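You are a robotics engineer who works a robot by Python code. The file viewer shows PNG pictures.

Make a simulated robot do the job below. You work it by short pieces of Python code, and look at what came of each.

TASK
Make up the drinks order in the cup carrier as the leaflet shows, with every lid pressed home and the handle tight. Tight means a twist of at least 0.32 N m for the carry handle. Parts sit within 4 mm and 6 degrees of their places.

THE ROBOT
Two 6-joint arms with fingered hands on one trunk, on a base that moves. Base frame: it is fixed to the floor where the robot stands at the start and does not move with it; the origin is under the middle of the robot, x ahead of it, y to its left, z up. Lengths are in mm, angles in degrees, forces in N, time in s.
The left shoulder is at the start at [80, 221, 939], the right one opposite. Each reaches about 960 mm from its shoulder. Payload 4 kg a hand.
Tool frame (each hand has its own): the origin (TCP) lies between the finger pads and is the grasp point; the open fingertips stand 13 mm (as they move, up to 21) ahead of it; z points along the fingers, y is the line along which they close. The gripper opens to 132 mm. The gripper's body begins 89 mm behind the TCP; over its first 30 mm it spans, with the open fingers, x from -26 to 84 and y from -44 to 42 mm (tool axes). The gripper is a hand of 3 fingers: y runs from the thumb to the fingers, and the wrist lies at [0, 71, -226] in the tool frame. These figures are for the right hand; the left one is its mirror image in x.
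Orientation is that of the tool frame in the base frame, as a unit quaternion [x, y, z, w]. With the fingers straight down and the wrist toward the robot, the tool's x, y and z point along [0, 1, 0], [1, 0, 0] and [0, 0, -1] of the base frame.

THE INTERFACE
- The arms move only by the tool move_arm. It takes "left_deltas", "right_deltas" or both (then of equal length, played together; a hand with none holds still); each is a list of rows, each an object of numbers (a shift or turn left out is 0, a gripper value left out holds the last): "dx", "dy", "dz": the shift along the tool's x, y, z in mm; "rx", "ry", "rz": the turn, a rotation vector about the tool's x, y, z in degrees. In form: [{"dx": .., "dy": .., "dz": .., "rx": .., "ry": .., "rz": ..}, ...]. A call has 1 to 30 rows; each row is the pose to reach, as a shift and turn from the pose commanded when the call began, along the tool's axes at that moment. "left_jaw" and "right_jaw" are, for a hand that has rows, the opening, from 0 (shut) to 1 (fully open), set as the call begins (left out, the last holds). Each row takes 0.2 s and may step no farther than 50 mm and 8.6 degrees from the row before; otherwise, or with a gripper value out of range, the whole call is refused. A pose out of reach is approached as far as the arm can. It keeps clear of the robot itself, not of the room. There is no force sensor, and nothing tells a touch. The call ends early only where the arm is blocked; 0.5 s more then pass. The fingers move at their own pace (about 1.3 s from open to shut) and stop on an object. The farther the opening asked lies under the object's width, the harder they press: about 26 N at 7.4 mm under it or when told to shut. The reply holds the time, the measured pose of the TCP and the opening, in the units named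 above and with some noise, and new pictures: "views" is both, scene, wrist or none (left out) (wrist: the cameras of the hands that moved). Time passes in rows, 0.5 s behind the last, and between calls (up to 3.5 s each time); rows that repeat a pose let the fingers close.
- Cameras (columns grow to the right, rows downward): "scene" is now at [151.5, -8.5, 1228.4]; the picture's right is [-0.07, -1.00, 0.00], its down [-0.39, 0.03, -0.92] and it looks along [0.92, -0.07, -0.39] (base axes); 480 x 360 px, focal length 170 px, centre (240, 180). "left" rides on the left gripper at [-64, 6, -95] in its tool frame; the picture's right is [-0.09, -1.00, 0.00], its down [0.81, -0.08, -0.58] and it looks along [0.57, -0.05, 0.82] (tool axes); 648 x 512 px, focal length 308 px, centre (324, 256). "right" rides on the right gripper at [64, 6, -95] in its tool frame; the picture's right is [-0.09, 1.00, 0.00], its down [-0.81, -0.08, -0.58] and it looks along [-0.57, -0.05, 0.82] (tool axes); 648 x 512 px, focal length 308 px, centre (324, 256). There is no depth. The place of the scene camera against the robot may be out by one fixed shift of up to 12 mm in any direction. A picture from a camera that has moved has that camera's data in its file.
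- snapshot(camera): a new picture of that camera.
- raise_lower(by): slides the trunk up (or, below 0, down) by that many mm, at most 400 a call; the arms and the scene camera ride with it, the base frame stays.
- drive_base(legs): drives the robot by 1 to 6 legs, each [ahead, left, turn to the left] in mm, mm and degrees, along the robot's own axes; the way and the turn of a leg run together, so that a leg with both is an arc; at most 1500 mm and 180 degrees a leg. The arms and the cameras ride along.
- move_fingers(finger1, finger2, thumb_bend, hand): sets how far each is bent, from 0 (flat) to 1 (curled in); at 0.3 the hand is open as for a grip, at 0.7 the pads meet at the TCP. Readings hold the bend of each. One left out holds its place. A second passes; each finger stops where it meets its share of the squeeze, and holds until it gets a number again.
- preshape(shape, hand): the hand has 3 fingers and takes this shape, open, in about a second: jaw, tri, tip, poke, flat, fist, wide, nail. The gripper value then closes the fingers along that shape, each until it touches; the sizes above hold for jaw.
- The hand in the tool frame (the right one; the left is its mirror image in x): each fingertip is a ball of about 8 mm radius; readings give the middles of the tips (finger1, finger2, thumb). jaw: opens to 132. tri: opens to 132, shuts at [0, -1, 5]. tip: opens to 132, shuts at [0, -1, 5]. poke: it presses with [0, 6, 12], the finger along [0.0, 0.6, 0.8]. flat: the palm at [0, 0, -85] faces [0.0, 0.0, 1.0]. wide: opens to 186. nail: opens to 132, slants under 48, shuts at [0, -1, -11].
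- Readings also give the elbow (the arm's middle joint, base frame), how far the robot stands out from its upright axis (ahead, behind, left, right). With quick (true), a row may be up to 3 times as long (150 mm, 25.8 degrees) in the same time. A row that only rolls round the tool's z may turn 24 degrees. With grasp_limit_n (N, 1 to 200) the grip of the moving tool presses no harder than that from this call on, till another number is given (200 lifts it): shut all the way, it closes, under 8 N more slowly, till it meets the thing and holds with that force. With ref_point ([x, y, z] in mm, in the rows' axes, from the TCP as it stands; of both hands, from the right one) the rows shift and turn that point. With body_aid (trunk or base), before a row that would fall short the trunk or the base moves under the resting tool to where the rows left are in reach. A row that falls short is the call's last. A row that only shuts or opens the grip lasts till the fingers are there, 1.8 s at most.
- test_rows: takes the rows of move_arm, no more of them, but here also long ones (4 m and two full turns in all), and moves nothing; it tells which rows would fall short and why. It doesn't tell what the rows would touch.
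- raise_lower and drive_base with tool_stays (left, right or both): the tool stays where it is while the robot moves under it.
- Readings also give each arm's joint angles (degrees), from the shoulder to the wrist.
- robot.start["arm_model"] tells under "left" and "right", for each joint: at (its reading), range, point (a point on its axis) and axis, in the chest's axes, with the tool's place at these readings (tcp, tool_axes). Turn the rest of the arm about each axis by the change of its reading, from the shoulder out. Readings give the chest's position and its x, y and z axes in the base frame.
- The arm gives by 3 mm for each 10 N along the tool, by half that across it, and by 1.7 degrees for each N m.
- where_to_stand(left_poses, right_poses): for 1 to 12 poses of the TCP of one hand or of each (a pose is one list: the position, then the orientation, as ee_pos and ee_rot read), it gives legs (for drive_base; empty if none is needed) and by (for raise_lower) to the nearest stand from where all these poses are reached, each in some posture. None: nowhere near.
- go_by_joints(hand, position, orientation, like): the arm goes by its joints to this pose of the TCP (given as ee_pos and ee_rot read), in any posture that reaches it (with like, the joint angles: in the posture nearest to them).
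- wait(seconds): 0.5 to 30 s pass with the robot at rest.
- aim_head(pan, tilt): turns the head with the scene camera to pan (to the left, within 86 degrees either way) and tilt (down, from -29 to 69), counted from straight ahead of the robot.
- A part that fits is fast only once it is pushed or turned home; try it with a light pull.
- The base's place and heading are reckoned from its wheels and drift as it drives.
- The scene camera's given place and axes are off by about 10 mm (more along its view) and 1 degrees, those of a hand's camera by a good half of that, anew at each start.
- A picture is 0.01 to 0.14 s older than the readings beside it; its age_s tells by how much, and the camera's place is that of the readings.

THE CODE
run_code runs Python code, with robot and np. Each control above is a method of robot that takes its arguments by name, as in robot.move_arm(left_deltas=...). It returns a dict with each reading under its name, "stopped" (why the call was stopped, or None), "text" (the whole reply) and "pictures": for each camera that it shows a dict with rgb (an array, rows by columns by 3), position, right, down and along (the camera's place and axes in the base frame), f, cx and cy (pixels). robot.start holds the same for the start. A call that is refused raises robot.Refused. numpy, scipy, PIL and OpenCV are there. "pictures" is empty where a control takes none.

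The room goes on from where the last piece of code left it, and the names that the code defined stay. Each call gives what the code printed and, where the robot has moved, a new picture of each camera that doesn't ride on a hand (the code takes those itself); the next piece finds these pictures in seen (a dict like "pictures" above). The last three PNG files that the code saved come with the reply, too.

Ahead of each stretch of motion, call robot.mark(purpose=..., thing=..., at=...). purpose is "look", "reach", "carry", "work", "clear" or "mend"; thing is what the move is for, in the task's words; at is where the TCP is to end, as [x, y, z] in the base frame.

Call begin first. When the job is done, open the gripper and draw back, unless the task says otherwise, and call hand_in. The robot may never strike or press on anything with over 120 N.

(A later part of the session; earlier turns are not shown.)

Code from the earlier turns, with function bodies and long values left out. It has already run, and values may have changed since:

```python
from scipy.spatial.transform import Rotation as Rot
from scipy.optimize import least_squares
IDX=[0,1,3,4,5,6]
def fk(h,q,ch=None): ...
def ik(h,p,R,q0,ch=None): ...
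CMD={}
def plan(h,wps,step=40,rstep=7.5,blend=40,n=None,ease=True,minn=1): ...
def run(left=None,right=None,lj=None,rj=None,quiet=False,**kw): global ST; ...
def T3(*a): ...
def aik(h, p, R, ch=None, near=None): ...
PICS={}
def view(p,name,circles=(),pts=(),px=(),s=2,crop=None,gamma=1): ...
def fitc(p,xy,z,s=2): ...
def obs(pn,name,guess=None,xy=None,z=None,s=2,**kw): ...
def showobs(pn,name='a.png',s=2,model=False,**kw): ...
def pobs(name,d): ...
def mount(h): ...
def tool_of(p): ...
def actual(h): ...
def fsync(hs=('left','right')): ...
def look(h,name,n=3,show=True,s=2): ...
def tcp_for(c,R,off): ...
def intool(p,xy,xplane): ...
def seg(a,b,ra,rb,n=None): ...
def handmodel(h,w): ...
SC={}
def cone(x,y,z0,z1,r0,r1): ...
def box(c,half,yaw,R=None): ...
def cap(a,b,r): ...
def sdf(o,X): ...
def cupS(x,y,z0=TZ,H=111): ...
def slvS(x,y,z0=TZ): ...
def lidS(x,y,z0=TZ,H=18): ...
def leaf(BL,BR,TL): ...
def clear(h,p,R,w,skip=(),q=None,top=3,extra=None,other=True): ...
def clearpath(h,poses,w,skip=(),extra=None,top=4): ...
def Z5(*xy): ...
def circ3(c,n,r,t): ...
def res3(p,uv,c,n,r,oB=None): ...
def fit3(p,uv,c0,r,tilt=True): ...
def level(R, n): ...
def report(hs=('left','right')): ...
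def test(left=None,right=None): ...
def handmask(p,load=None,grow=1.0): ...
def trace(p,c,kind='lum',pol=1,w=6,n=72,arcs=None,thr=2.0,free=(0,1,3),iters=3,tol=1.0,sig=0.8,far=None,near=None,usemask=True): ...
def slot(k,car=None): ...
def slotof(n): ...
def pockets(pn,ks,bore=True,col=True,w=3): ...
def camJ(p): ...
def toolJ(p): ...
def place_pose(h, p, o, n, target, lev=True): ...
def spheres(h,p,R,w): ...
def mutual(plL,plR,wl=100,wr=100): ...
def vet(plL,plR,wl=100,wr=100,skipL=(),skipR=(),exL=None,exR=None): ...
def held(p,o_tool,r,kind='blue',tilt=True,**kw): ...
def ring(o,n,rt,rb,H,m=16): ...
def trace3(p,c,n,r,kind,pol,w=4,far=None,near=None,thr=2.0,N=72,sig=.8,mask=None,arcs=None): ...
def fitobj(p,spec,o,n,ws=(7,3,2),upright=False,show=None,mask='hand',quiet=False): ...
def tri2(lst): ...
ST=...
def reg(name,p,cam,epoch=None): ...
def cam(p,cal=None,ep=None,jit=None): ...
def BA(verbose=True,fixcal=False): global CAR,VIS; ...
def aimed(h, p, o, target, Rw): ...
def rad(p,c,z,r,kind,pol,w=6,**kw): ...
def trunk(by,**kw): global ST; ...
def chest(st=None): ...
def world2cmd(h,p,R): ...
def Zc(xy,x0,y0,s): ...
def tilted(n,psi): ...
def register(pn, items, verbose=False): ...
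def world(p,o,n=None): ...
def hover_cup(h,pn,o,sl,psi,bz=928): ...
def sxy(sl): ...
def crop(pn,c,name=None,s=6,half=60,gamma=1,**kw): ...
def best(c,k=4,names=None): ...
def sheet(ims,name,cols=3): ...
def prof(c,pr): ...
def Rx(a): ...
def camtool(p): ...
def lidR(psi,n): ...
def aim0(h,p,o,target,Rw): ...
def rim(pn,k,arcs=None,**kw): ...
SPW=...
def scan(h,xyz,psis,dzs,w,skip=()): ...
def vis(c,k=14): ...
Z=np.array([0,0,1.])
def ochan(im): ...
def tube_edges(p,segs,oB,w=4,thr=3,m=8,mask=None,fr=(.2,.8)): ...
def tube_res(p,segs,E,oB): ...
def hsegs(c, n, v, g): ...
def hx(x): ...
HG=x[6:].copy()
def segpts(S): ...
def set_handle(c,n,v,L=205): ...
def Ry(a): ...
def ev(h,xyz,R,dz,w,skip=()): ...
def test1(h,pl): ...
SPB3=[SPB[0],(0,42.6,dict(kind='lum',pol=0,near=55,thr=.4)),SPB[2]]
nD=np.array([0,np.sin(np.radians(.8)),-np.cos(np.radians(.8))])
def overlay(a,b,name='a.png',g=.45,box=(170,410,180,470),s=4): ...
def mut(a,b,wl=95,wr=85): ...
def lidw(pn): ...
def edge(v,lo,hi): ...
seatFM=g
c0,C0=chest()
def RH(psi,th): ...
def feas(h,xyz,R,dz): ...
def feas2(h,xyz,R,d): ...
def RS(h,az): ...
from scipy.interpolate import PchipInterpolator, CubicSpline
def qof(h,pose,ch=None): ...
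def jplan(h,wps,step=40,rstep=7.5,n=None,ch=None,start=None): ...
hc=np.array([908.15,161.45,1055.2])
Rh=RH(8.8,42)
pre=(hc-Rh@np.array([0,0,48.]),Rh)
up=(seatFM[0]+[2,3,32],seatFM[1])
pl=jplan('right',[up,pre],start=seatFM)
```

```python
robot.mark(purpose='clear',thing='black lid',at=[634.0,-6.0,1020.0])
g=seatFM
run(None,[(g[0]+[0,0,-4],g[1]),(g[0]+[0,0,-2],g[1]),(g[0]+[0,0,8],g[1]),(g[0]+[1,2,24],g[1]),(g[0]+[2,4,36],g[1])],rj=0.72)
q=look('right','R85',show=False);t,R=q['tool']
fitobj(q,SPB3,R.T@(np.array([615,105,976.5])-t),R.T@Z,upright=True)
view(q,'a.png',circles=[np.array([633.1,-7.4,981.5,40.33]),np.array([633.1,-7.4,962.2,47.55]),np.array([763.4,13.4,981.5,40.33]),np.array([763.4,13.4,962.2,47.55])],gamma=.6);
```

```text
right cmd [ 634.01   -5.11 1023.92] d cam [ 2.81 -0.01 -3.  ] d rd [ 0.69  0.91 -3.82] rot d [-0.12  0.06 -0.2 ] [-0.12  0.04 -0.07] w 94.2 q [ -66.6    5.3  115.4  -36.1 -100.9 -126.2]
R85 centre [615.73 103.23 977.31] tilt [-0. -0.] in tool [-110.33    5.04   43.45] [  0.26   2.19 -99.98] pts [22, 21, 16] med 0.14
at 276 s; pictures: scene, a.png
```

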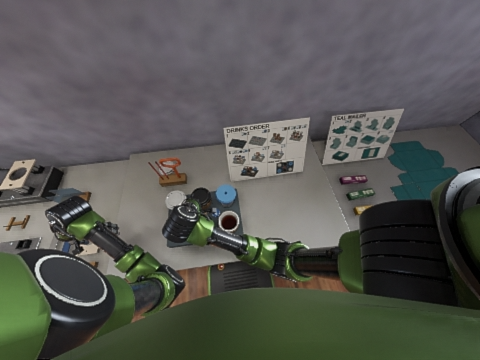

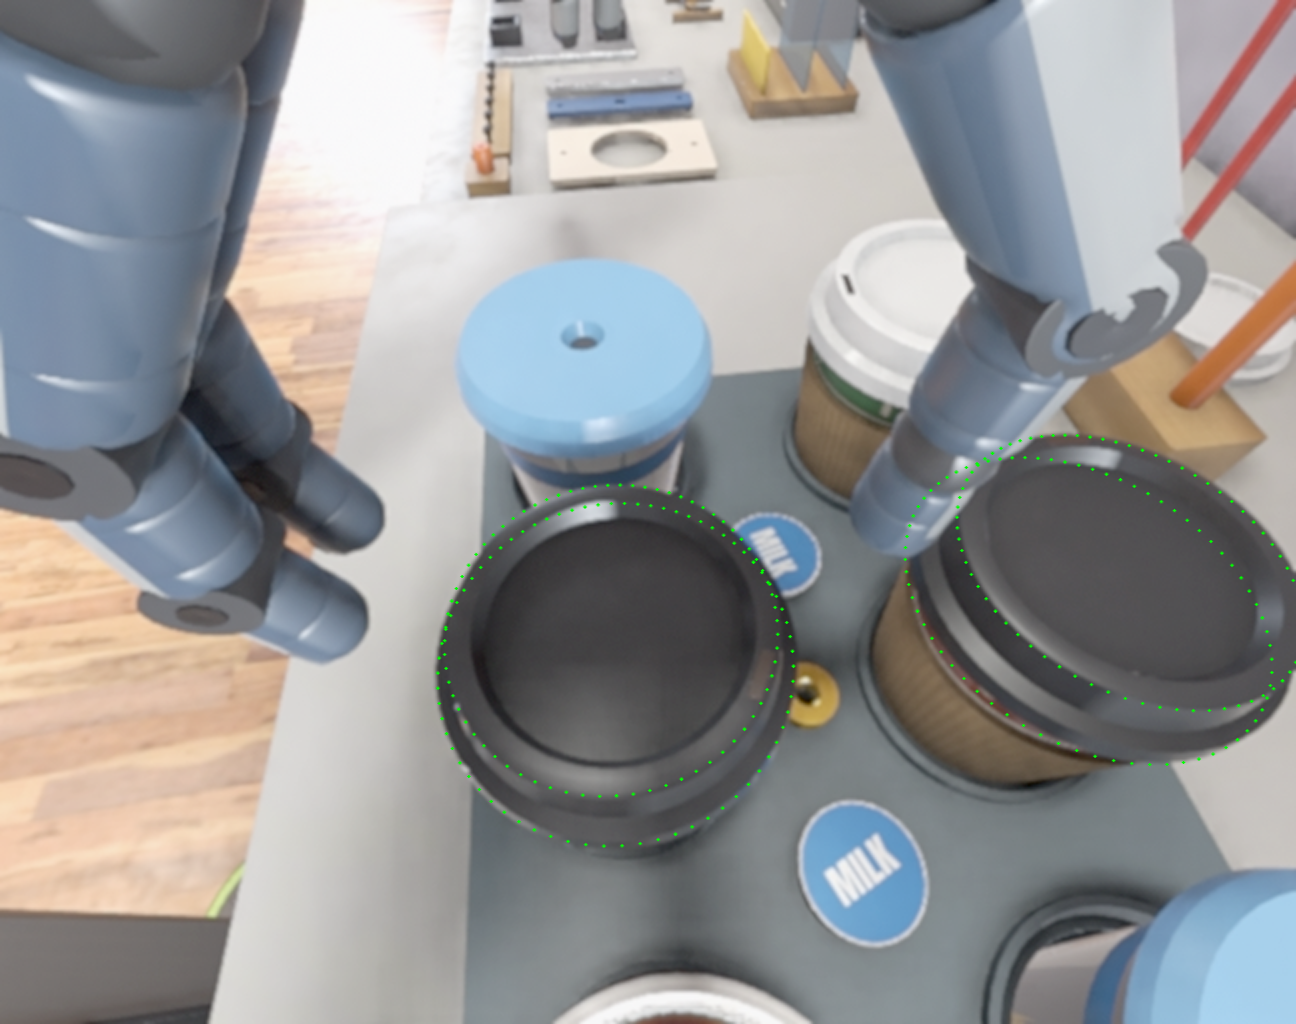

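```python
pl=jplan('right',[pre],rstep=8.1)
print(len(pl),vet(None,pl,wl=95,wr=70))
mx=max(np.degrees(Rot.from_matrix(a[1].T@b[1]).magnitude()) for a,b in zip([CMD['right']]+pl[:-1],pl));print(mx)
if mx<8.55:
    robot.mark(purpose='reach',thing='carry handle',at=[908.2,161.5,1055.0])
    run(None,pl,rj=0.42,grasp_limit_n=200)
    q=look('right','R86',show=False)
    S=hsegs(hc,Z,np.array([np.cos(np.radians(98.8)),np.sin(np.radians(98.8)),0]),HG)
    view(q,'a.png',circles=[np.linspace(s[0],s[1],12) for s in S]);print(ST['right_grip_width'],ST['right_fingertips'])
```

```text
right rows 24 worst err 0.0 min margin 6.1
right clearance [(26.4, 'lBL', 'thumbT', 6), (26.9, 'lFM', 'thumbT', 0), (37.3, 'cBL', 'thumbT', 6), (38.3, 'cFM', 'thumbT', 1)]
between arms (np.float64(66.5), 0)
24 True
8.061615713758654
right cmd [ 876.41  156.54 1090.87] d cam [ 0.75  0.62 -3.38] d rd [ 0.79  1.06 -3.97] rot d [-0.33 -0.16 -0.27] [-0.3  -0.06 -0.32] w 55.6 q [ -51.2   41.6   68.6   -1.9 -109.    50.7]
55.6 [[11.3, 36.2, 5.8], [-12.5, 35.0, 5.2], [-0.1, -37.1, 3.8]]
at 281 s; pictures: scene, a.png
```

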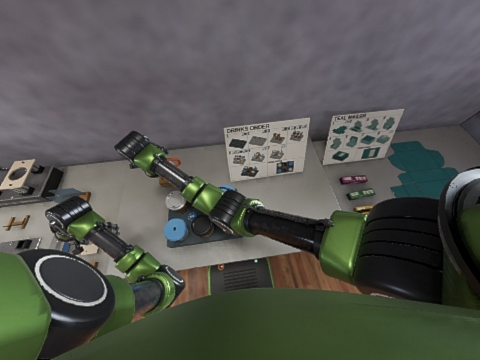

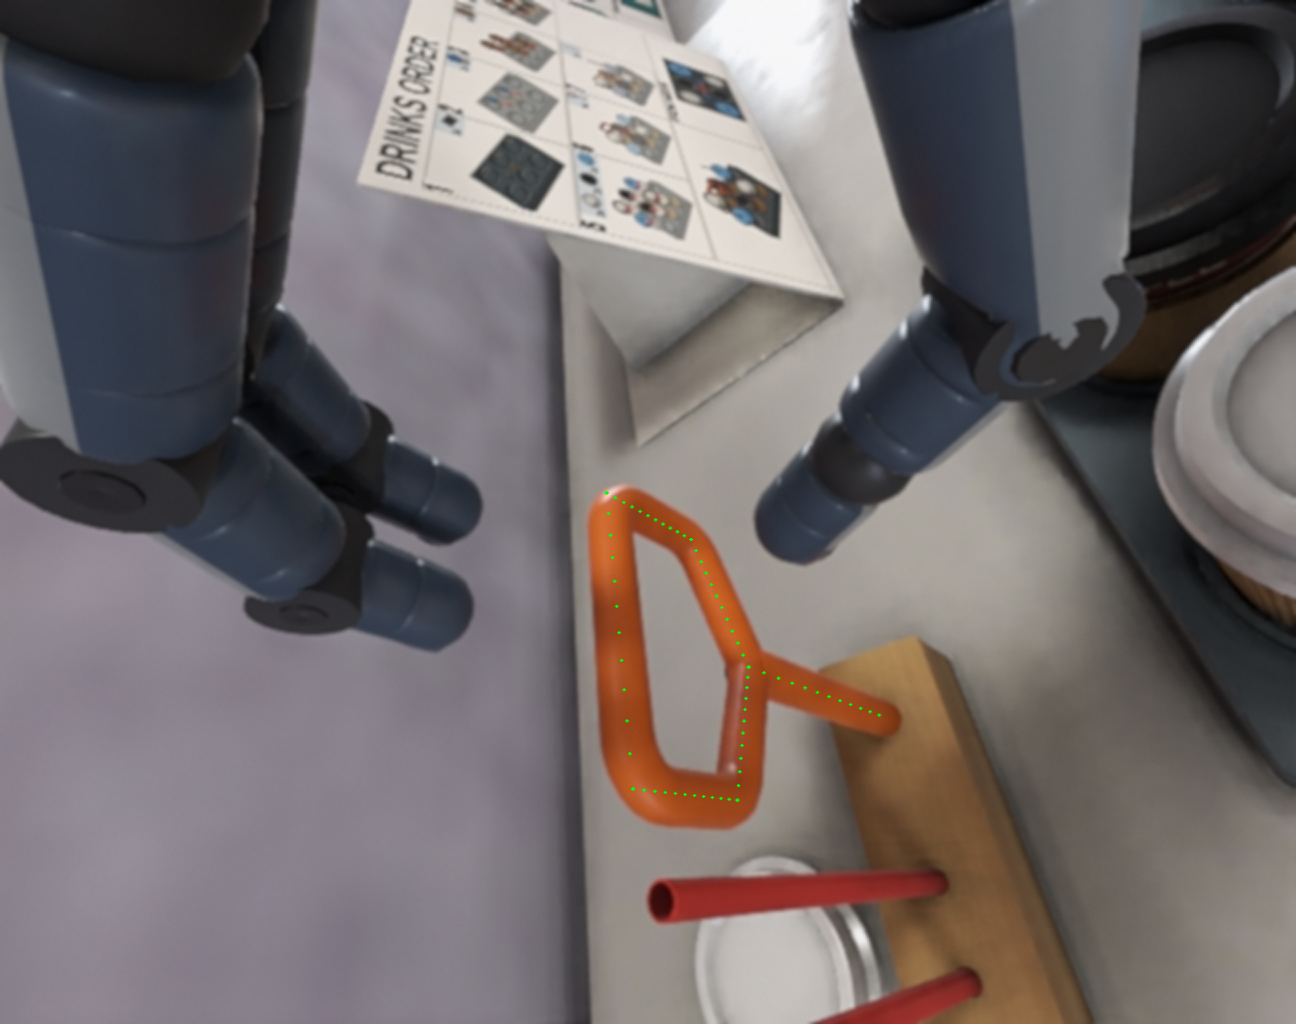

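```python
def fithandle(p,c,Rw,free=(0,1,2,3,4,5),ws=(6,3,2),show=None,L=100,quiet=False,mask=True,oB=None):
    # Rw columns: bar direction, normal, up
    oB=oB or cam(p);m=handmask(p) if mask else None;x=np.zeros(6);free=list(free)
    def segs(x):
        Rr=Rot.from_rotvec(np.radians(x[3:])).as_matrix()@Rw;S=hsegs(c+x[:3],Rr[:,2],Rr[:,0],HG);s=S[5];S[5]=(s[0],s[0]-Rr[:,2]*L,s[2],s[3]);return S
    for w in ws:
        E=tube_edges(p,segs(x),oB,w=w,mask=m,m=10)
        def f(y):
            xx=x.copy();xx[free]=y;return np.r_[tube_res(p,segs(xx),E,oB),y*.02]
        s=least_squares(f,x[free],loss='cauchy',f_scale=.6);x[free]=s.x
    Rr=Rot.from_rotvec(np.radians(x[3:])).as_matrix()@Rw;t,R=p['tool']
    if not quiet: print(p['name'],'bar',c+x[:3],'az %.1f'%np.degrees(np.arctan2(Rr[1,0],Rr[0,0])),'tilt',np.degrees(Rr[:2,2]),'in tool',R.T@(c+x[:3]-t),'n',sum(len(e[2]) for e in E),'med %.2f'%np.median(np.abs(s.fun)))
    if show: view(p,show,circles=[np.linspace(s_[0],s_[1],10) for s_ in segs(x)],px=[e[2] for e in E])
    return c+x[:3],Rr
def Rz(a): return Rot.from_euler('z',a,degrees=True).as_matrix()
q=PICS['R86']
c1,R1=fithandle(q,hc,Rz(98.8),show='a.png')
c2,R2=fithandle(q,hc,Rz(98.8),free=(0,1,2,5))
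```

```text
R86 bar [ 908.25  162.19 1055.15] az 98.4 tilt [ 0.15 -0.12] in tool [ 0.56  1.68 45.11] n 116 med 0.12
R86 bar [ 908.15  162.26 1055.19] az 98.4 tilt [0. 0.] in tool [ 0.64  1.65 45.01] n 116 med 0.13
at 281 s; pictures: a.png
```

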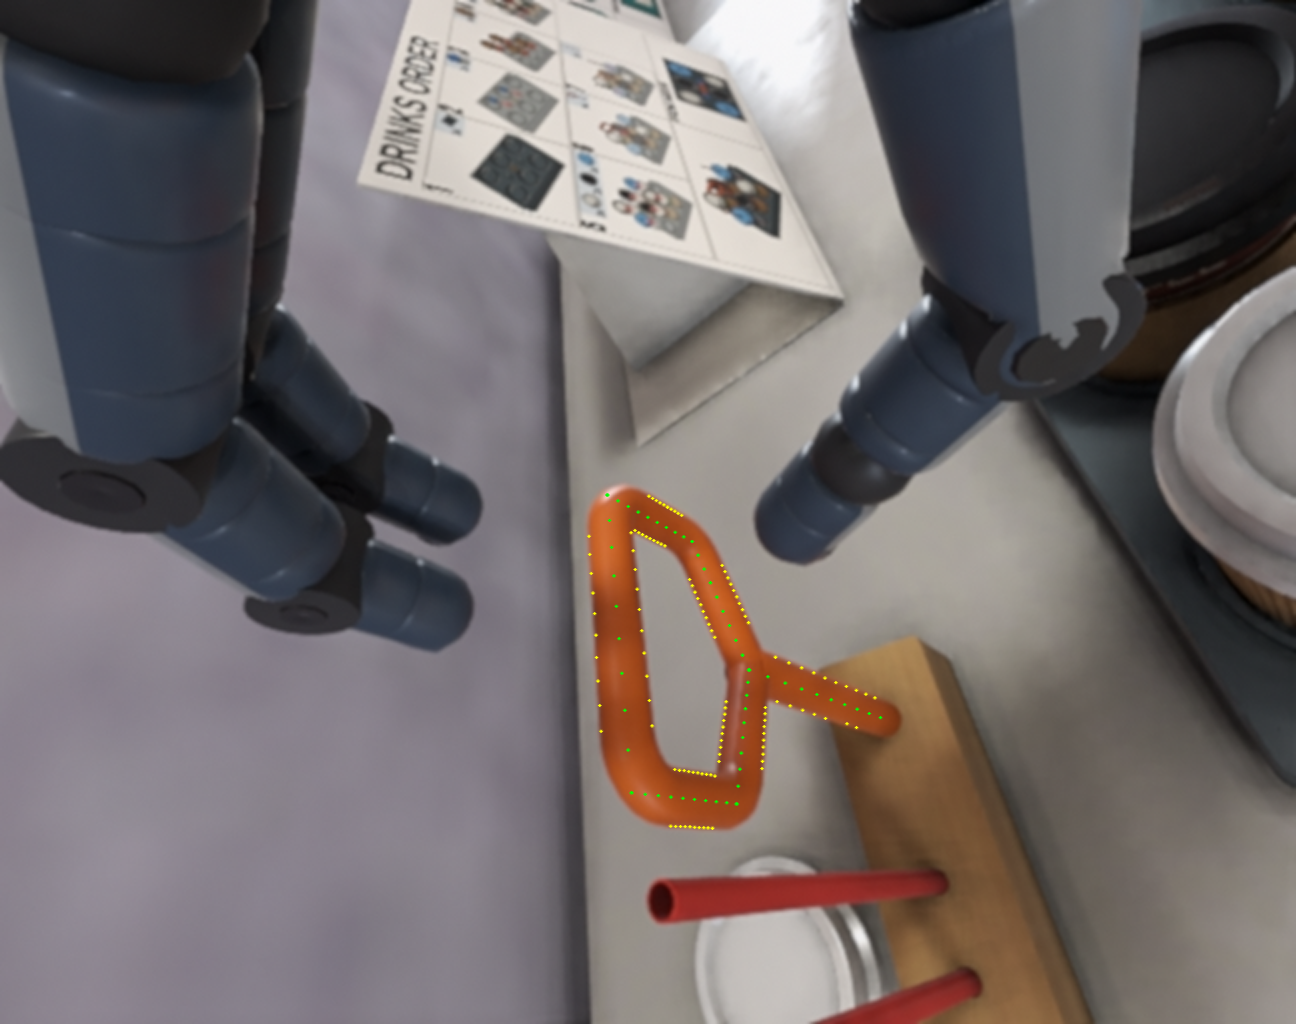

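```python
g=aim0('right',q,np.array([0,-0.5,3.5]),c2,RH(8.4,42));print(g[0])
pl=plan('right',[g],step=16,minn=3);print(len(pl))
run(None,pl,rj=0.27)
q=look('right','R87',show=False)
c3,R3=fithandle(q,c2,R2,show='a.png');print(ST['right_grip_width'],ST['right_fingertips'])
```

```text
[ 905.45  161.35 1061.51]
5
right cmd [ 905.45  161.35 1061.51] d cam [ 1.53  0.53 -4.24] d rd [ 0.75 -0.65 -3.61] rot d [-0.24 -0.13 -0.07] [-0.26 -0.11 -0.04] w 34.9 q [ -49.    44.    59.2   -1.6 -101.7   48.8]
R87 bar [ 908.02  162.58 1055.02] az 98.7 tilt [-0.01 -0.04] in tool [ 0.53 -0.67  2.43] n 96 med 0.11
34.9 [[12.7, 26.3, 4.8], [-11.9, 26.7, 3.9], [0.3, -26.2, 2.9]]
at 283 s; pictures: scene, a.png
```

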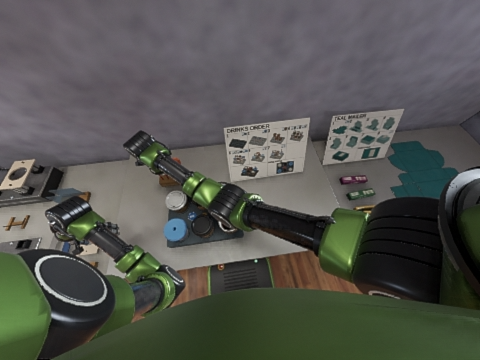

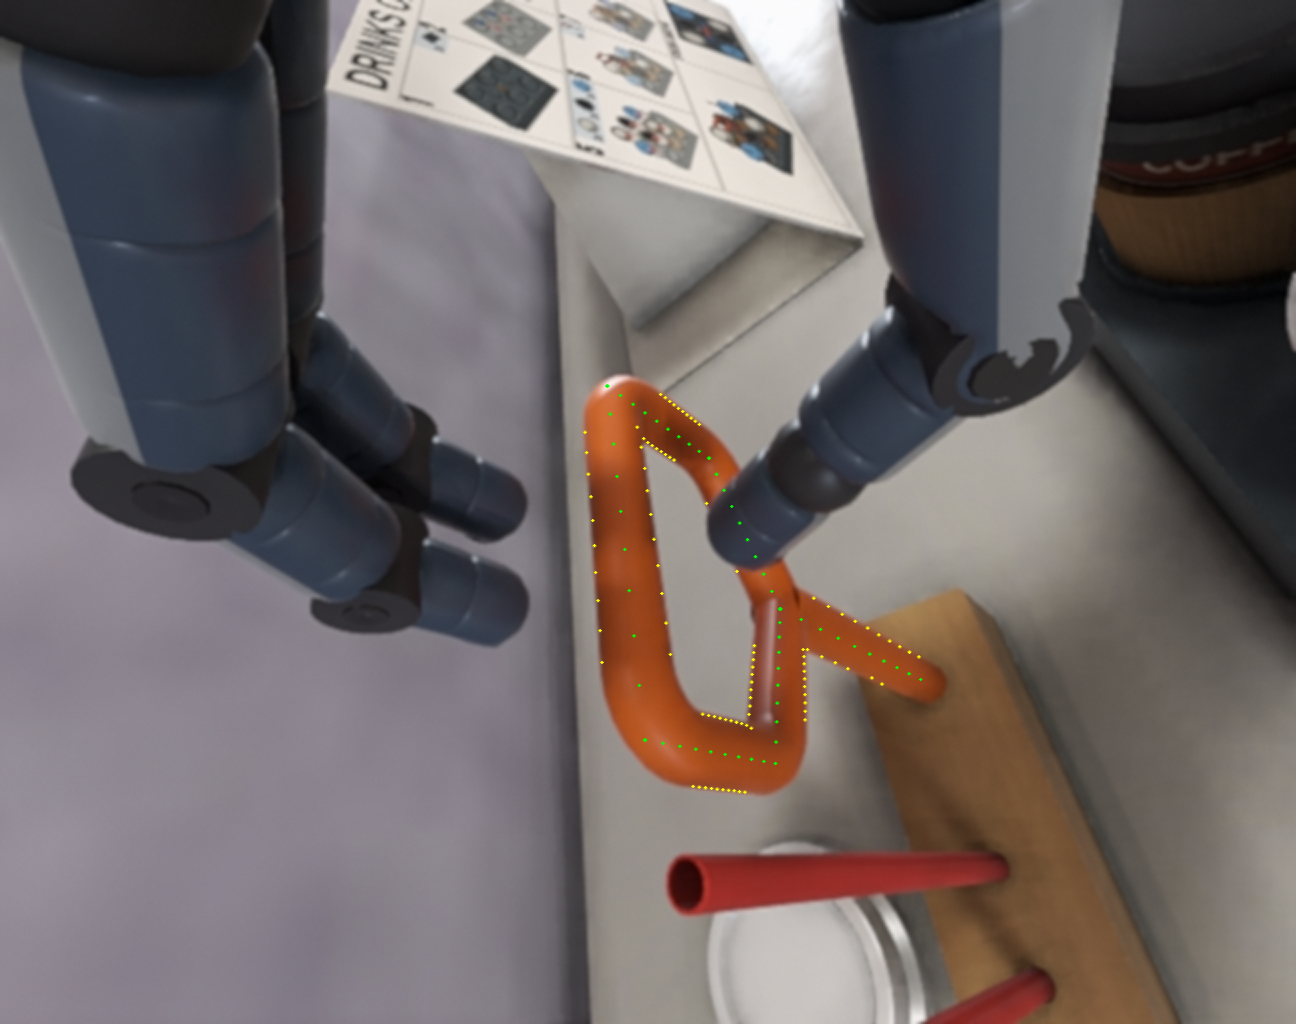

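```python
run(None,[CMD['right']],rj=0.0,grasp_limit_n=18)
q=look('right','R88',show=False)
c4,R4=fithandle(q,c3,R3,show='a.png');print(ST['right_grip_width'],ST['right_fingertips'])
```

```text
right cmd [ 905.45  161.35 1061.51] d cam [ 1.65  0.55 -4.44] d rd [ 0.85 -0.65 -3.81] rot d [-0.24 -0.13 -0.05] [-0.26 -0.11 -0.04] w 9.4 q [ -49.    44.    59.2   -1.6 -101.6   48.8]
R88 bar [ 909.89  162.84 1055.66] az 98.6 tilt [0.94 0.19] in tool [0.52 1.21 3.  ] n 93 med 0.10
9.4 [[11.7, 12.6, 5.3], [-11.8, 11.5, 5.0], [-0.6, -12.0, 2.8]]
at 285 s; pictures: scene, a.png
```

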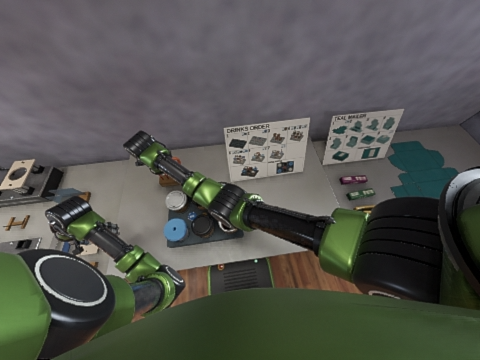

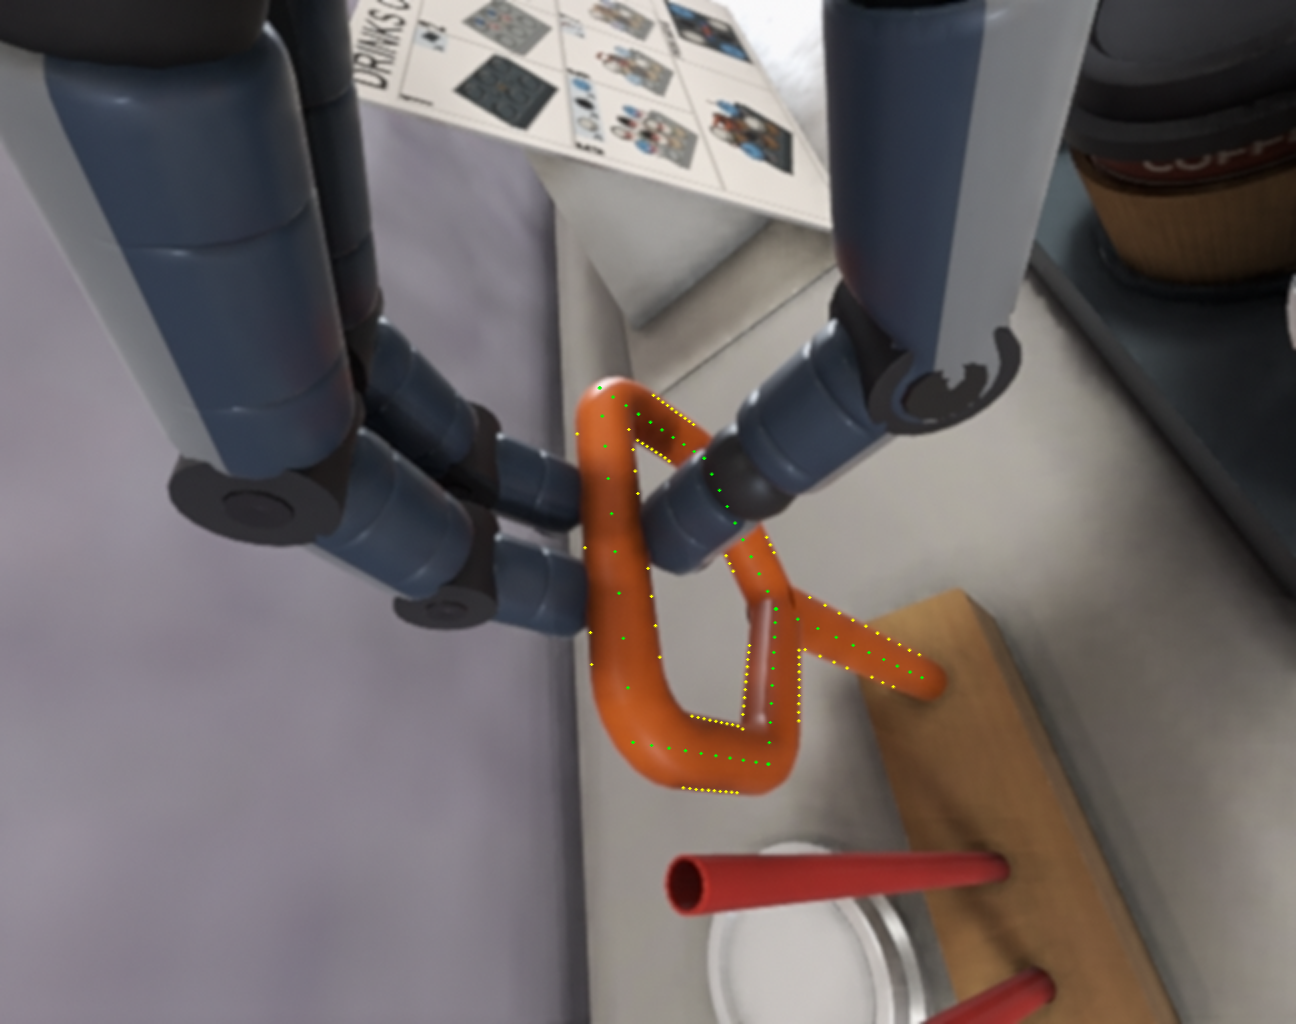

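```python
robot.mark(purpose='carry',thing='carry handle',at=[697.3,3.1,1090.0])
cp,cR=CMD['right'];ax=np.array([0.008,0.002,1.])
pl=[(cp+ax*d,cR) for d in (4,12,24,37,47,52)]
print(test1('right',pl))
run(None,pl)
q=look('right','R89',show=False);t,R=q['tool'];t0,R0_=PICS['R88']['tool']
c5,R5=fithandle(q,t+R@R0_.T@(c4-t0),R@R0_.T@R4,show='a.png');print(ST['right_grip_width'],ST['right_fingertips'])
crop('R89',c5-R5[:,2]*185,'b.png',s=10,half=45);
```

```text
ok
right cmd [ 905.87  161.45 1113.51] d cam [ 0.26 -1.3  -3.08] d rd [-0.77 -0.45 -4.81] rot d [-0.3  -0.14 -0.02] [-0.26 -0.11 -0.04] w 9.5 q [ -49.1   45.7   64.8   -1.6 -109.    48.6]
R89 bar [ 908.79  161.25 1109.4 ] az 98.5 tilt [2.81 0.63] in tool [0.68 1.38 2.64] n 96 med 0.15
9.5 [[11.7, 12.6, 5.3], [-11.8, 11.5, 5.0], [-0.6, -12.0, 2.8]]
at 286 s; pictures: scene, a.png, b.png
```

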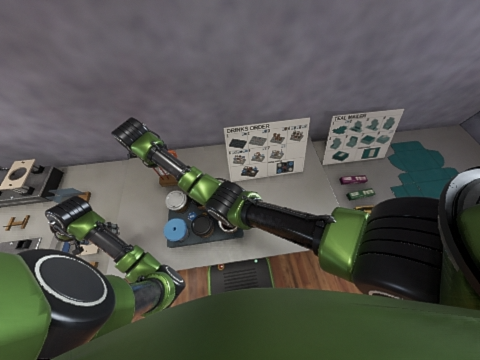

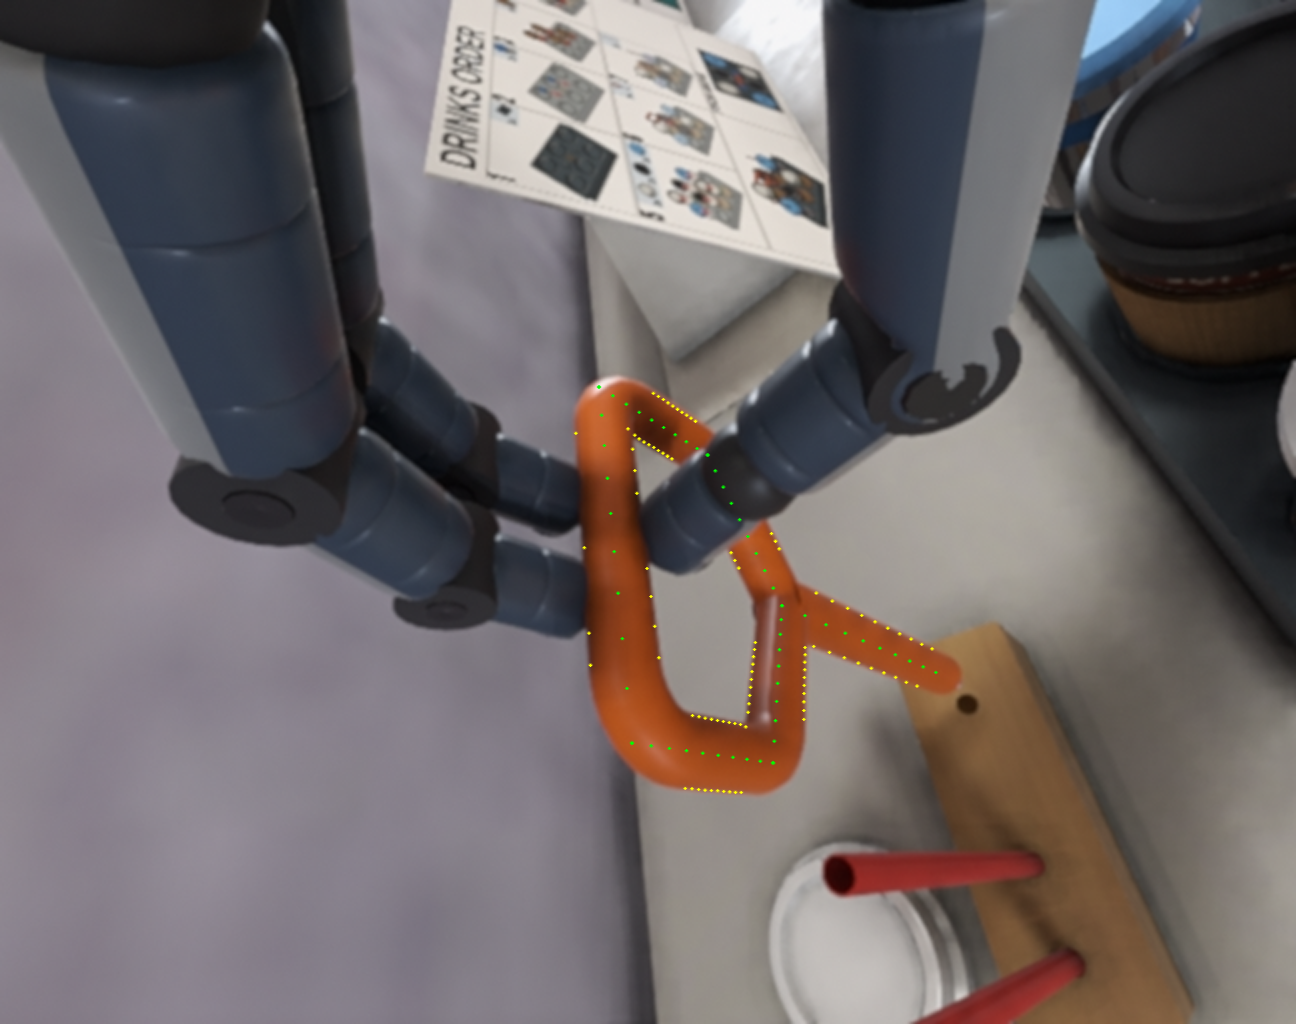

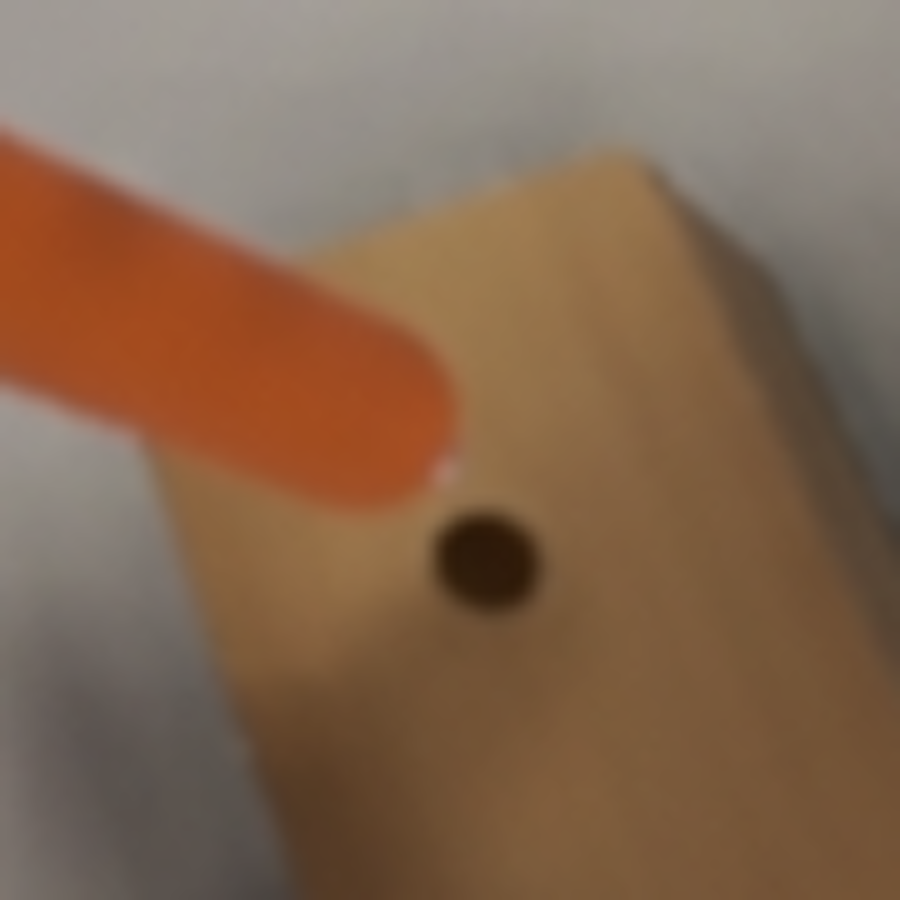

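```python
t,R=PICS['R89']['tool'];oH=R.T@(c5-t);RHt=R.T@R5
for k in [k for k in SC if k[:2] in('hl','hs')]: SC.pop(k)
def hload(oH,RHt,L=178):
    S=hsegs(oH,RHt[:,2],RHt[:,0],HG);X=[seg(s[0],s[1],6,6) for s in S[:5]]+[np.c_[np.linspace(S[5][0],oH-RHt[:,2]*(L-5),18),np.full(18,6.7)]]
    return np.vstack(X)
exH=hload(oH,RHt)
mR,BmR=mount('right')
def projT(pose,X,h='right'):
    m,Bm=mount(h);o=pose[0]+pose[1]@m;B=pose[1]@Bm;d=(np.atleast_2d(X)-o)@B;return np.c_[324+308*d[:,0]/d[:,2],256+308*d[:,1]/d[:,2]],o
res=[]
for j1 in (-20,-10,0,10):
  for j2 in (-10,0,10):
    for j4 in (95,105,115,125):
      for j5 in (-30,-15,0):
       for j6 in (-105,-90):
        for j7 in (-150,-165):
          q=np.array([j1,j2,0,j4,j5,j6,j7],float);p_,R_,pts=fk('right',q,(c0,C0))
          if not(1020<p_[2]<1160): continue
          uv,o=projT((p_,R_),[650.7,-120.5,960])
          cl=clear('right',p_,R_,10,(),q,top=1,extra=exH)[0]
          if cl[0]>45 and 40<uv[0,0]<608 and 30<uv[0,1]<480: res.append((q[IDX],np.round(p_),np.round(uv[0]),cl,round(np.degrees(np.arccos((R_@RHt)[2,2]))),round(np.degrees(np.arctan2(o[2]-960,np.hypot(o[0]-650,o[1]+120))))))
print(len(res))
for r in res[::max(1,len(res)//40)]: print(r)
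```

```text
2
(array([ -20.,    0.,  125.,  -30., -105., -165.]), array([ 789., -296., 1043.]), array([514., 379.]), (46.7, 'table', 'load'), 38, 37)
(array([ -10.,    0.,  125.,  -30., -105., -165.]), array([ 800., -353., 1043.]), array([565., 388.]), (46.7, 'table', 'load'), 38, 32)
at 286 s; pictures: none, as the robot has not moved
```

```python
print(ST['time'],ST['right_ee_pos'],ST['right_grip_width'])
rng=np.random.default_rng(0);res=[]
for it in range(6000):
    q=np.array([rng.uniform(-35,5),rng.uniform(-15,20),0,rng.uniform(85,130),rng.uniform(-60,10),rng.uniform(-108,-70),rng.uniform(-166,-120)])
    p_,R_,pts=fk('right',q,(c0,C0))
    if not(1020<p_[2]<1160) or p_[1]>-270: continue
    uv,o=projT((p_,R_),[650.7,-150,955])
    if not(270<uv[0,0]<440 and 300<uv[0,1]<470): continue
    cl=clear('right',p_,R_,10,(),q,top=1,extra=exH)[0]
    if cl[0]>35: res.append((np.round(q[IDX]),np.round(p_),np.round(uv[0]),cl,round(np.degrees(np.arccos((R_@RHt)[2,2]))),round(np.degrees(np.arctan2(o[2]-960,np.hypot(o[0]-650,o[1]+120))))))
print(len(res))
for r in sorted(res,key=lambda r:r[4])[:20]: print(r)
# left arm at FR
for psi in (-130,-145,-160,-175):
    R_=lidR(psi,nD);m,q,el=feas2('left',[650.7,-120.5,982],R_,(0,0,0));print(psi,round(m),np.round(q[IDX]),np.round(el),ev('left',[650.7,-120.5,980],R_,0,95,skip=('cFR','sFR')))
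```

```text
286.1 [905.1, 161.0, 1108.7] 9.5
0
-130 2 [ -56.  -10.  124.  -43. -113. -101.] [  64.  241. -376.] m1 q4=123 c34 lFM/thumbT
-145 11 [ -56.  -12.  127.  -40. -104. -112.] [  54.  257. -374.] m11 q4=126 c30 lBR/thumbT
-160 18 [ -55.  -15.  129.  -35.  -95. -123.] [  43.  271. -372.] m18 q4=128 c22 lBR/thumbT
-175 16 [ -53.  -18.  131.  -29.  -86. -136.] [  31.  282. -369.] m16 q4=130 c20 lBR/thumbT
at 286 s; pictures: none, as the robot has not moved
```

```python
qW=np.array([-14,2,0,120,-12,-103,-148.])
pW,RW,_=fk('right',qW,(c0,C0));print(pW,np.degrees(np.arccos((RW@RHt)[2,2])),pW+RW@(oH-RHt[:,2]*176))
qm=np.array([-44,42,0,80,-3,-103,15.])
plR=jplan('right',[qm,qW],rstep=8.0)
for r,q in zip(plR,jplan.Q): print(np.round(r[0]),np.round(q[IDX]),'tip',np.round(r[0]+r[1]@(oH-RHt[:,2]*176)))
clearpath('right',plR,10,(),exH)
for psi in (-100,-108,-116,-124,-132,-140):
    print(psi,[ev('left',[987,259,868.6],lidR(psi,nD)@Ry(a),0,100,skip=('wlB',)) for a in (0,-4)])
```

```text
[ 801.27 -241.63 1016.17] 27.00941265421004 [ 877.7  -255.98  857.27]
[ 914.  168. 1126.] [ -48.   46.   66.   -1. -108.   44.] tip [913. 174. 949.]
[ 926.  177. 1148.] [ -47.   45.   70.   -2. -106.   37.] tip [936. 194. 972.]
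[ 937.  183. 1171.] [ -46.   44.   74.   -2. -104.   29.] tip [956. 208. 997.]
[ 945.  184. 1189.] [ -45.   43.   78.   -3. -103.   21.] tip [ 973.  215. 1018.]
[ 949.  179. 1200.] [ -43.   41.   81.   -3. -103.   11.] tip [ 985.  212. 1030.]
[ 951.  170. 1206.] [ -42.   40.   85.   -4. -103.    2.] tip [ 993.  204. 1038.]
[ 950.  159. 1210.] [ -40.   38.   88.   -4. -103.   -7.] tip [ 999.  194. 1043.]
[ 948.  146. 1210.] [ -39.   36.   91.   -5. -103.  -17.] tip [1003.  180. 1045.]
[ 945.  131. 1207.] [ -37.   34.   94.   -5. -103.  -26.] tip [1006.  163. 1044.]
[ 940.  113. 1201.] [ -36.   32.   97.   -6. -103.  -36.] tip [1006.  143. 1040.]
[ 934.   93. 1192.] [ -34.   30.  100.   -6. -103.  -45.] tip [1005.  121. 1033.]
[ 926.   70. 1181.] [ -32.   28.  102.   -7. -103.  -55.] tip [1002.   96. 1023.]
[ 918.   46. 1167.] [ -30.   26.  105.   -7. -103.  -64.] tip [ 998.   68. 1010.]
[ 909.   19. 1151.] [ -29.   23.  107.   -8. -103.  -74.] tip [992.  38. 996.]
[ 899.   -9. 1134.] [ -27.   21.  110.   -8. -103.  -83.] tip [984.   5. 979.]
[ 888.  -40. 1116.] [ -25.   18.  112.   -9. -103.  -93.] tip [974. -29. 962.]
[ 876.  -71. 1098.] [ -23.   16.  113.  -10. -103. -102.] tip [963. -65. 944.]
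[ 863. -104. 1079.] [ -21.   13.  115.  -10. -103. -112.] tip [ 950. -102.  925.]
[ 849. -138. 1062.] [ -20.   10.  117.  -11. -103. -121.] tip [ 935. -139.  907.]
[ 835. -171. 1046.] [ -18.    8.  118.  -11. -103. -130.] tip [ 918. -177.  890.]
[ 819. -205. 1031.] [ -16.    5.  119.  -11. -103. -138.] tip [ 900. -215.  874.]
[ 807. -230. 1021.] [ -15.    3.  120.  -12. -103. -145.] tip [ 885. -243.  862.]
[ 801. -242. 1016.] [ -14.    2.  120.  -12. -103. -148.] tip [ 878. -256.  857.]
right clearance [(-9.6, 'leaf1', 'load', 18), (2.7, 'table', 'load', 22), (31.4, 'st2', 'load', 0), (48.5, 'st1', 'load', 0)]
-100 ['m35 q4=37 c6 st1/cam', 'm24 q4=26 c12 st1/cam']
-108 ['m40 q4=42 c13 st1/cam', 'm32 q4=34 c17 st1/cam']
-116 ['m43 q4=45 c18 block/fingerM', 'm37 q4=39 c19 block/fingerM']
-124 ['m44 q4=48 c11 st2/wrist', 'm42 q4=44 c13 block/fingerM']
-132 ['m34 q4=51 c4 st2/wrist', 'm35 q4=47 c9 block/fingerM']
-140 ['m23 q4=52 c0 st2/wrist', 'm25 q4=50 c5 block/fingerM']
at 286 s; pictures: none, as the robot has not moved
```

```python
qW=np.array([-6,6,0,134,-12,-107,-148.])
pW,RW,_=fk('right',qW,(c0,C0));print(pW,np.degrees(np.arccos((RW@RHt)[2,2])),pW+RW@(oH-RHt[:,2]*176),C0.T@(fk('right',qW,(c0,C0))[2][2]-c0))
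qm=np.array([-44,40,0,82,-3,-106,15.]);qm2=np.array([-27,23,0,117,-8,-107,-75.])
plR=jplan('right',[qm,qm2,qW],rstep=8.0)
for r,q in list(zip(plR,jplan.Q))[::2]: print(np.round(r[0]),np.round(q[IDX]),'tip',np.round(r[0]+r[1]@(oH-RHt[:,2]*176)))
clearpath('right',plR,10,(),exH);print(len(plR))
Rl=lidR(-116,nD);hov=(np.array([991,261,903.]),Rl)
wL=[(np.array([800,400,1040.]),lidR(-90,nD)),(np.array([975,330,1000.]),lidR(-112,nD)),(np.array([992,268,940.]),Rl),hov]
pl_=plan('left',wL,step=40,blend=50);print(len(pl_))
k=len(plR)-len(pl_);plL=[CMD['left']]*k+pl_
print(vet(plL,plR,wl=100,wr=10,skipL=('wlB',),exR=exH))
```

```text
[ 838.97 -281.9  1116.81] 39.28403176314474 [ 947.66 -297.02  978.04] [ 154.64 -212.85 -368.33]
[ 912.  165. 1123.] [ -48.   46.   66.   -1. -108.   44.] tip [910. 170. 946.]
[ 929.  171. 1157.] [ -46.   43.   75.   -2. -107.   28.] tip [945. 191. 982.]
[ 938.  163. 1185.] [ -43.   39.   84.   -3. -106.   11.] tip [ 969.  191. 1014.]
[ 938.  143. 1207.] [ -40.   36.   92.   -4. -106.   -8.] tip [ 985.  174. 1039.]
[ 932.  113. 1221.] [ -37.   32.  100.   -5. -106.  -26.] tip [ 994.  146. 1059.]
[ 923.   74. 1225.] [ -33.   29.  107.   -6. -107.  -45.] tip [ 999.  106. 1068.]
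[ 911.   27. 1217.] [ -29.   25.  114.   -7. -107.  -64.] tip [1000.   55. 1067.]
[ 899.  -31. 1199.] [ -25.   21.  119.   -8. -107.  -83.] tip [ 998.   -9. 1054.]
[ 886.  -99. 1174.] [ -20.   17.  125.  -10. -107. -103.] tip [ 992.  -87. 1033.]
[ 871. -171. 1150.] [ -15.   13.  129.  -11. -107. -121.] tip [ 981. -169. 1011.]
[ 852. -243. 1128.] [  -9.    8.  132.  -11. -107. -139.] tip [ 962. -252.  990.]
[ 839. -282. 1117.] [  -6.    6.  134.  -12. -107. -148.] tip [ 948. -297.  978.]
right clearance [(1.7, 'leaf1', 'load', 17), (29.3, 'st2', 'load', 0), (48.0, 'block', 'load', 0), (48.0, 'st1', 'load', 0)]
23
15
left rows 23 worst err 0.0 min margin 19.0
left clearance [(25.4, 'block', 'fingerT', 22), (26.5, 'st1', 'cam', 22), (42.0, 'st2', 'fingerM', 20), (85.1, 'wall', 'palm', 21)]
right rows 23 worst err 0.0 min margin 6.9
right clearance [(1.7, 'leaf1', 'load', 17), (29.3, 'st2', 'load', 0), (48.0, 'block', 'load', 0), (48.0, 'st1', 'load', 0)]
between arms (np.float64(165.1), 0)
True
at 286 s; pictures: scene
```

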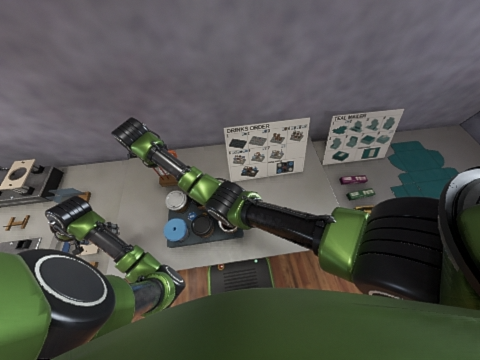

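```python
for qW,qm2 in [([2,-10,0,136,-8,-109,-148.],[-27,15,0,119,-5,-109,-70.]),([4,-8,0,138,-8,-110,-148.],[-27,14,0,122,-5,-110,-70.])]:
    qW=np.array(qW);qm2=np.array(qm2);qm=np.array([-44,39,0,83,-2,-108,15.])
    plR=jplan('right',[qm,qm2,qW],rstep=8.0)
    for r,q in list(zip(plR,jplan.Q))[::2]: print(np.round(r[0]),np.round(q[IDX]),'tip',np.round(r[0]+r[1]@(oH-RHt[:,2]*176)))
    clearpath('right',plR,10,(),exH);print(len(plR),C0.T@(fk('right',qW,(c0,C0))[2][2]-c0))
    mutual([(np.array([650.7,-120.5,982]),lidR(-155,nD))],[plR[-1]],95,10)
```

```text
[ 911.  165. 1123.] [ -48.   46.   66.   -1. -109.   44.] tip [908. 169. 946.]
[ 923.  167. 1154.] [ -46.   42.   77.   -2. -108.   27.] tip [936. 185. 978.]
[ 927.  154. 1175.] [ -43.   37.   86.   -2. -108.    9.] tip [ 953.  180. 1001.]
[ 920.  128. 1184.] [ -40.   33.   95.   -3. -108.  -10.] tip [ 960.  157. 1014.]
[ 906.   90. 1184.] [ -36.   27.  104.   -3. -109.  -29.] tip [ 958.  119. 1017.]
[ 886.   40. 1171.] [ -32.   21.  112.   -4. -109.  -49.] tip [ 949.   67. 1009.]
[ 863.  -21. 1147.] [ -27.   15.  119.   -5. -109.  -69.] tip [935.  -1. 987.]
[ 840.  -90. 1117.] [ -22.    9.  124.   -6. -109.  -89.] tip [917. -79. 958.]
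[ 816. -161. 1091.] [ -15.    4.  129.   -6. -109. -107.] tip [ 894. -159.  933.]
[ 787. -231. 1068.] [  -9.   -2.  132.   -7. -109. -123.] tip [ 864. -239.  908.]
[ 752. -299. 1047.] [  -2.   -7.  135.   -8. -109. -139.] tip [ 822. -317.  885.]
[ 729. -334. 1036.] [   2.  -10.  136.   -8. -109. -148.] tip [ 793. -357.  872.]
right clearance [(17.8, 'table', 'load', 22), (29.4, 'st2', 'load', 0), (30.5, 'leaf1', 'load', 15), (48.1, 'block', 'load', 0)]
23 [  50.41 -219.93 -375.58]
between arms (np.float64(123.4), 0)
[ 911.  165. 1122.] [ -48.   46.   66.   -1. -109.   44.] tip [908. 169. 946.]
[ 923.  167. 1153.] [ -46.   42.   76.   -2. -108.   27.] tip [935. 185. 977.]
[ 927.  155. 1175.] [ -43.   38.   86.   -2. -108.    9.] tip [ 953.  180. 1002.]
[ 919.  128. 1187.] [ -40.   32.   96.   -3. -108.   -9.] tip [ 958.  157. 1017.]
[ 902.   88. 1189.] [ -37.   27.  105.   -3. -109.  -28.] tip [ 955.  119. 1022.]
[ 880.   38. 1179.] [ -33.   21.  114.   -4. -110.  -47.] tip [ 944.   67. 1017.]
[ 856.  -22. 1159.] [ -28.   15.  121.   -5. -110.  -67.] tip [930.   1. 999.]
[ 836.  -91. 1131.] [ -22.    9.  127.   -6. -110.  -88.] tip [915. -78. 973.]
[ 815. -163. 1107.] [ -15.    4.  131.   -6. -110. -106.] tip [ 898. -160.  951.]
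[ 792. -235. 1086.] [  -8.   -1.  135.   -7. -110. -123.] tip [ 874. -243.  929.]
[ 763. -305. 1066.] [  -0.   -6.  137.   -8. -110. -139.] tip [ 840. -324.  908.]
[ 744. -342. 1056.] [   4.   -8.  138.   -8. -110. -148.] tip [ 815. -366.  895.]
right clearance [(29.2, 'st2', 'load', 0), (38.1, 'leaf1', 'load', 15), (40.9, 'table', 'load', 22), (47.9, 'block', 'load', 0)]
23 [  63.57 -219.88 -376.28]
between arms (np.float64(127.8), 0)
at 286 s; pictures: none, as the robot has not moved
```

```python
k=len(plR)-len(pl_);plL=[CMD['left']]*k+pl_
ok=vet(plL,plR,wl=101,wr=10,skipL=('wlB',),exR=exH)
if ok:
    robot.mark(purpose='reach',thing='white lid (the right hand takes the carry handle out of its way)',at=[987.0,259.0,868.0])
    run(plL,plR,lj=0.77)
    q=look('left','L60',show=False);t,R=q['tool']
    o,n=fitobj(q,SPW,R.T@(np.array([987,259,869.6])-t),R.T@Z,upright=True,show='a.png')
    q=look('right','R90',show=False);t,R=q['tool']
    c6,R6=fithandle(q,t+R@oH,R@RHt,show='b.png');print(np.degrees(Rot.from_matrix(R.T@R6@RHt.T).as_rotvec()),ST['right_grip_width'])
```

```text
left rows 23 worst err 0.0 min margin 19.0
left clearance [(25.1, 'block', 'fingerT', 22), (26.5, 'st1', 'cam', 22), (41.9, 'st2', 'fingerM', 20), (85.1, 'wall', 'palm', 21)]
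right rows 23 worst err 0.0 min margin 5.2
right clearance [(29.2, 'st2', 'load', 0), (38.1, 'leaf1', 'load', 15), (47.9, 'block', 'load', 0), (48.1, 'st1', 'load', 0)]
between arms (np.float64(164.4), 0)
left cmd [991. 261. 903.] d cam [-3.48 -1.94  2.51] d rd [-3.2 -1.5  3. ] rot d [-0.   -0.08  0.01] [-0.04 -0.06 -0.01] w 100.6 q [   6.6   31.7   57.4  -31.7  -64.5 -123.6]
right cmd [ 743.54 -342.   1055.53] d cam [ 0.93  1.6  -2.04] d rd [ 0.46  0.2  -2.53] rot d [-0.07 -0.16 -0.18] [-0.01 -0.2  -0.23] w 9.6 q [   3.7   -9.1  138.7   -8.2 -109.1 -147.5]
L60 centre [988.75 259.47 869.65] tilt [-0.  0.] in tool [ 0.88 -1.39 35.85] [  0.13   1.33 -99.99] pts [24, 22, 20] med 0.05
R90 bar [ 742.62 -339.72 1051.02] az -120.6 tilt [-23.39   8.08] in tool [0.6  1.04 2.92] n 94 med 0.13
[-0.66  0.32 -0.07] 9.6
at 292 s; pictures: scene, a.png, b.png
```

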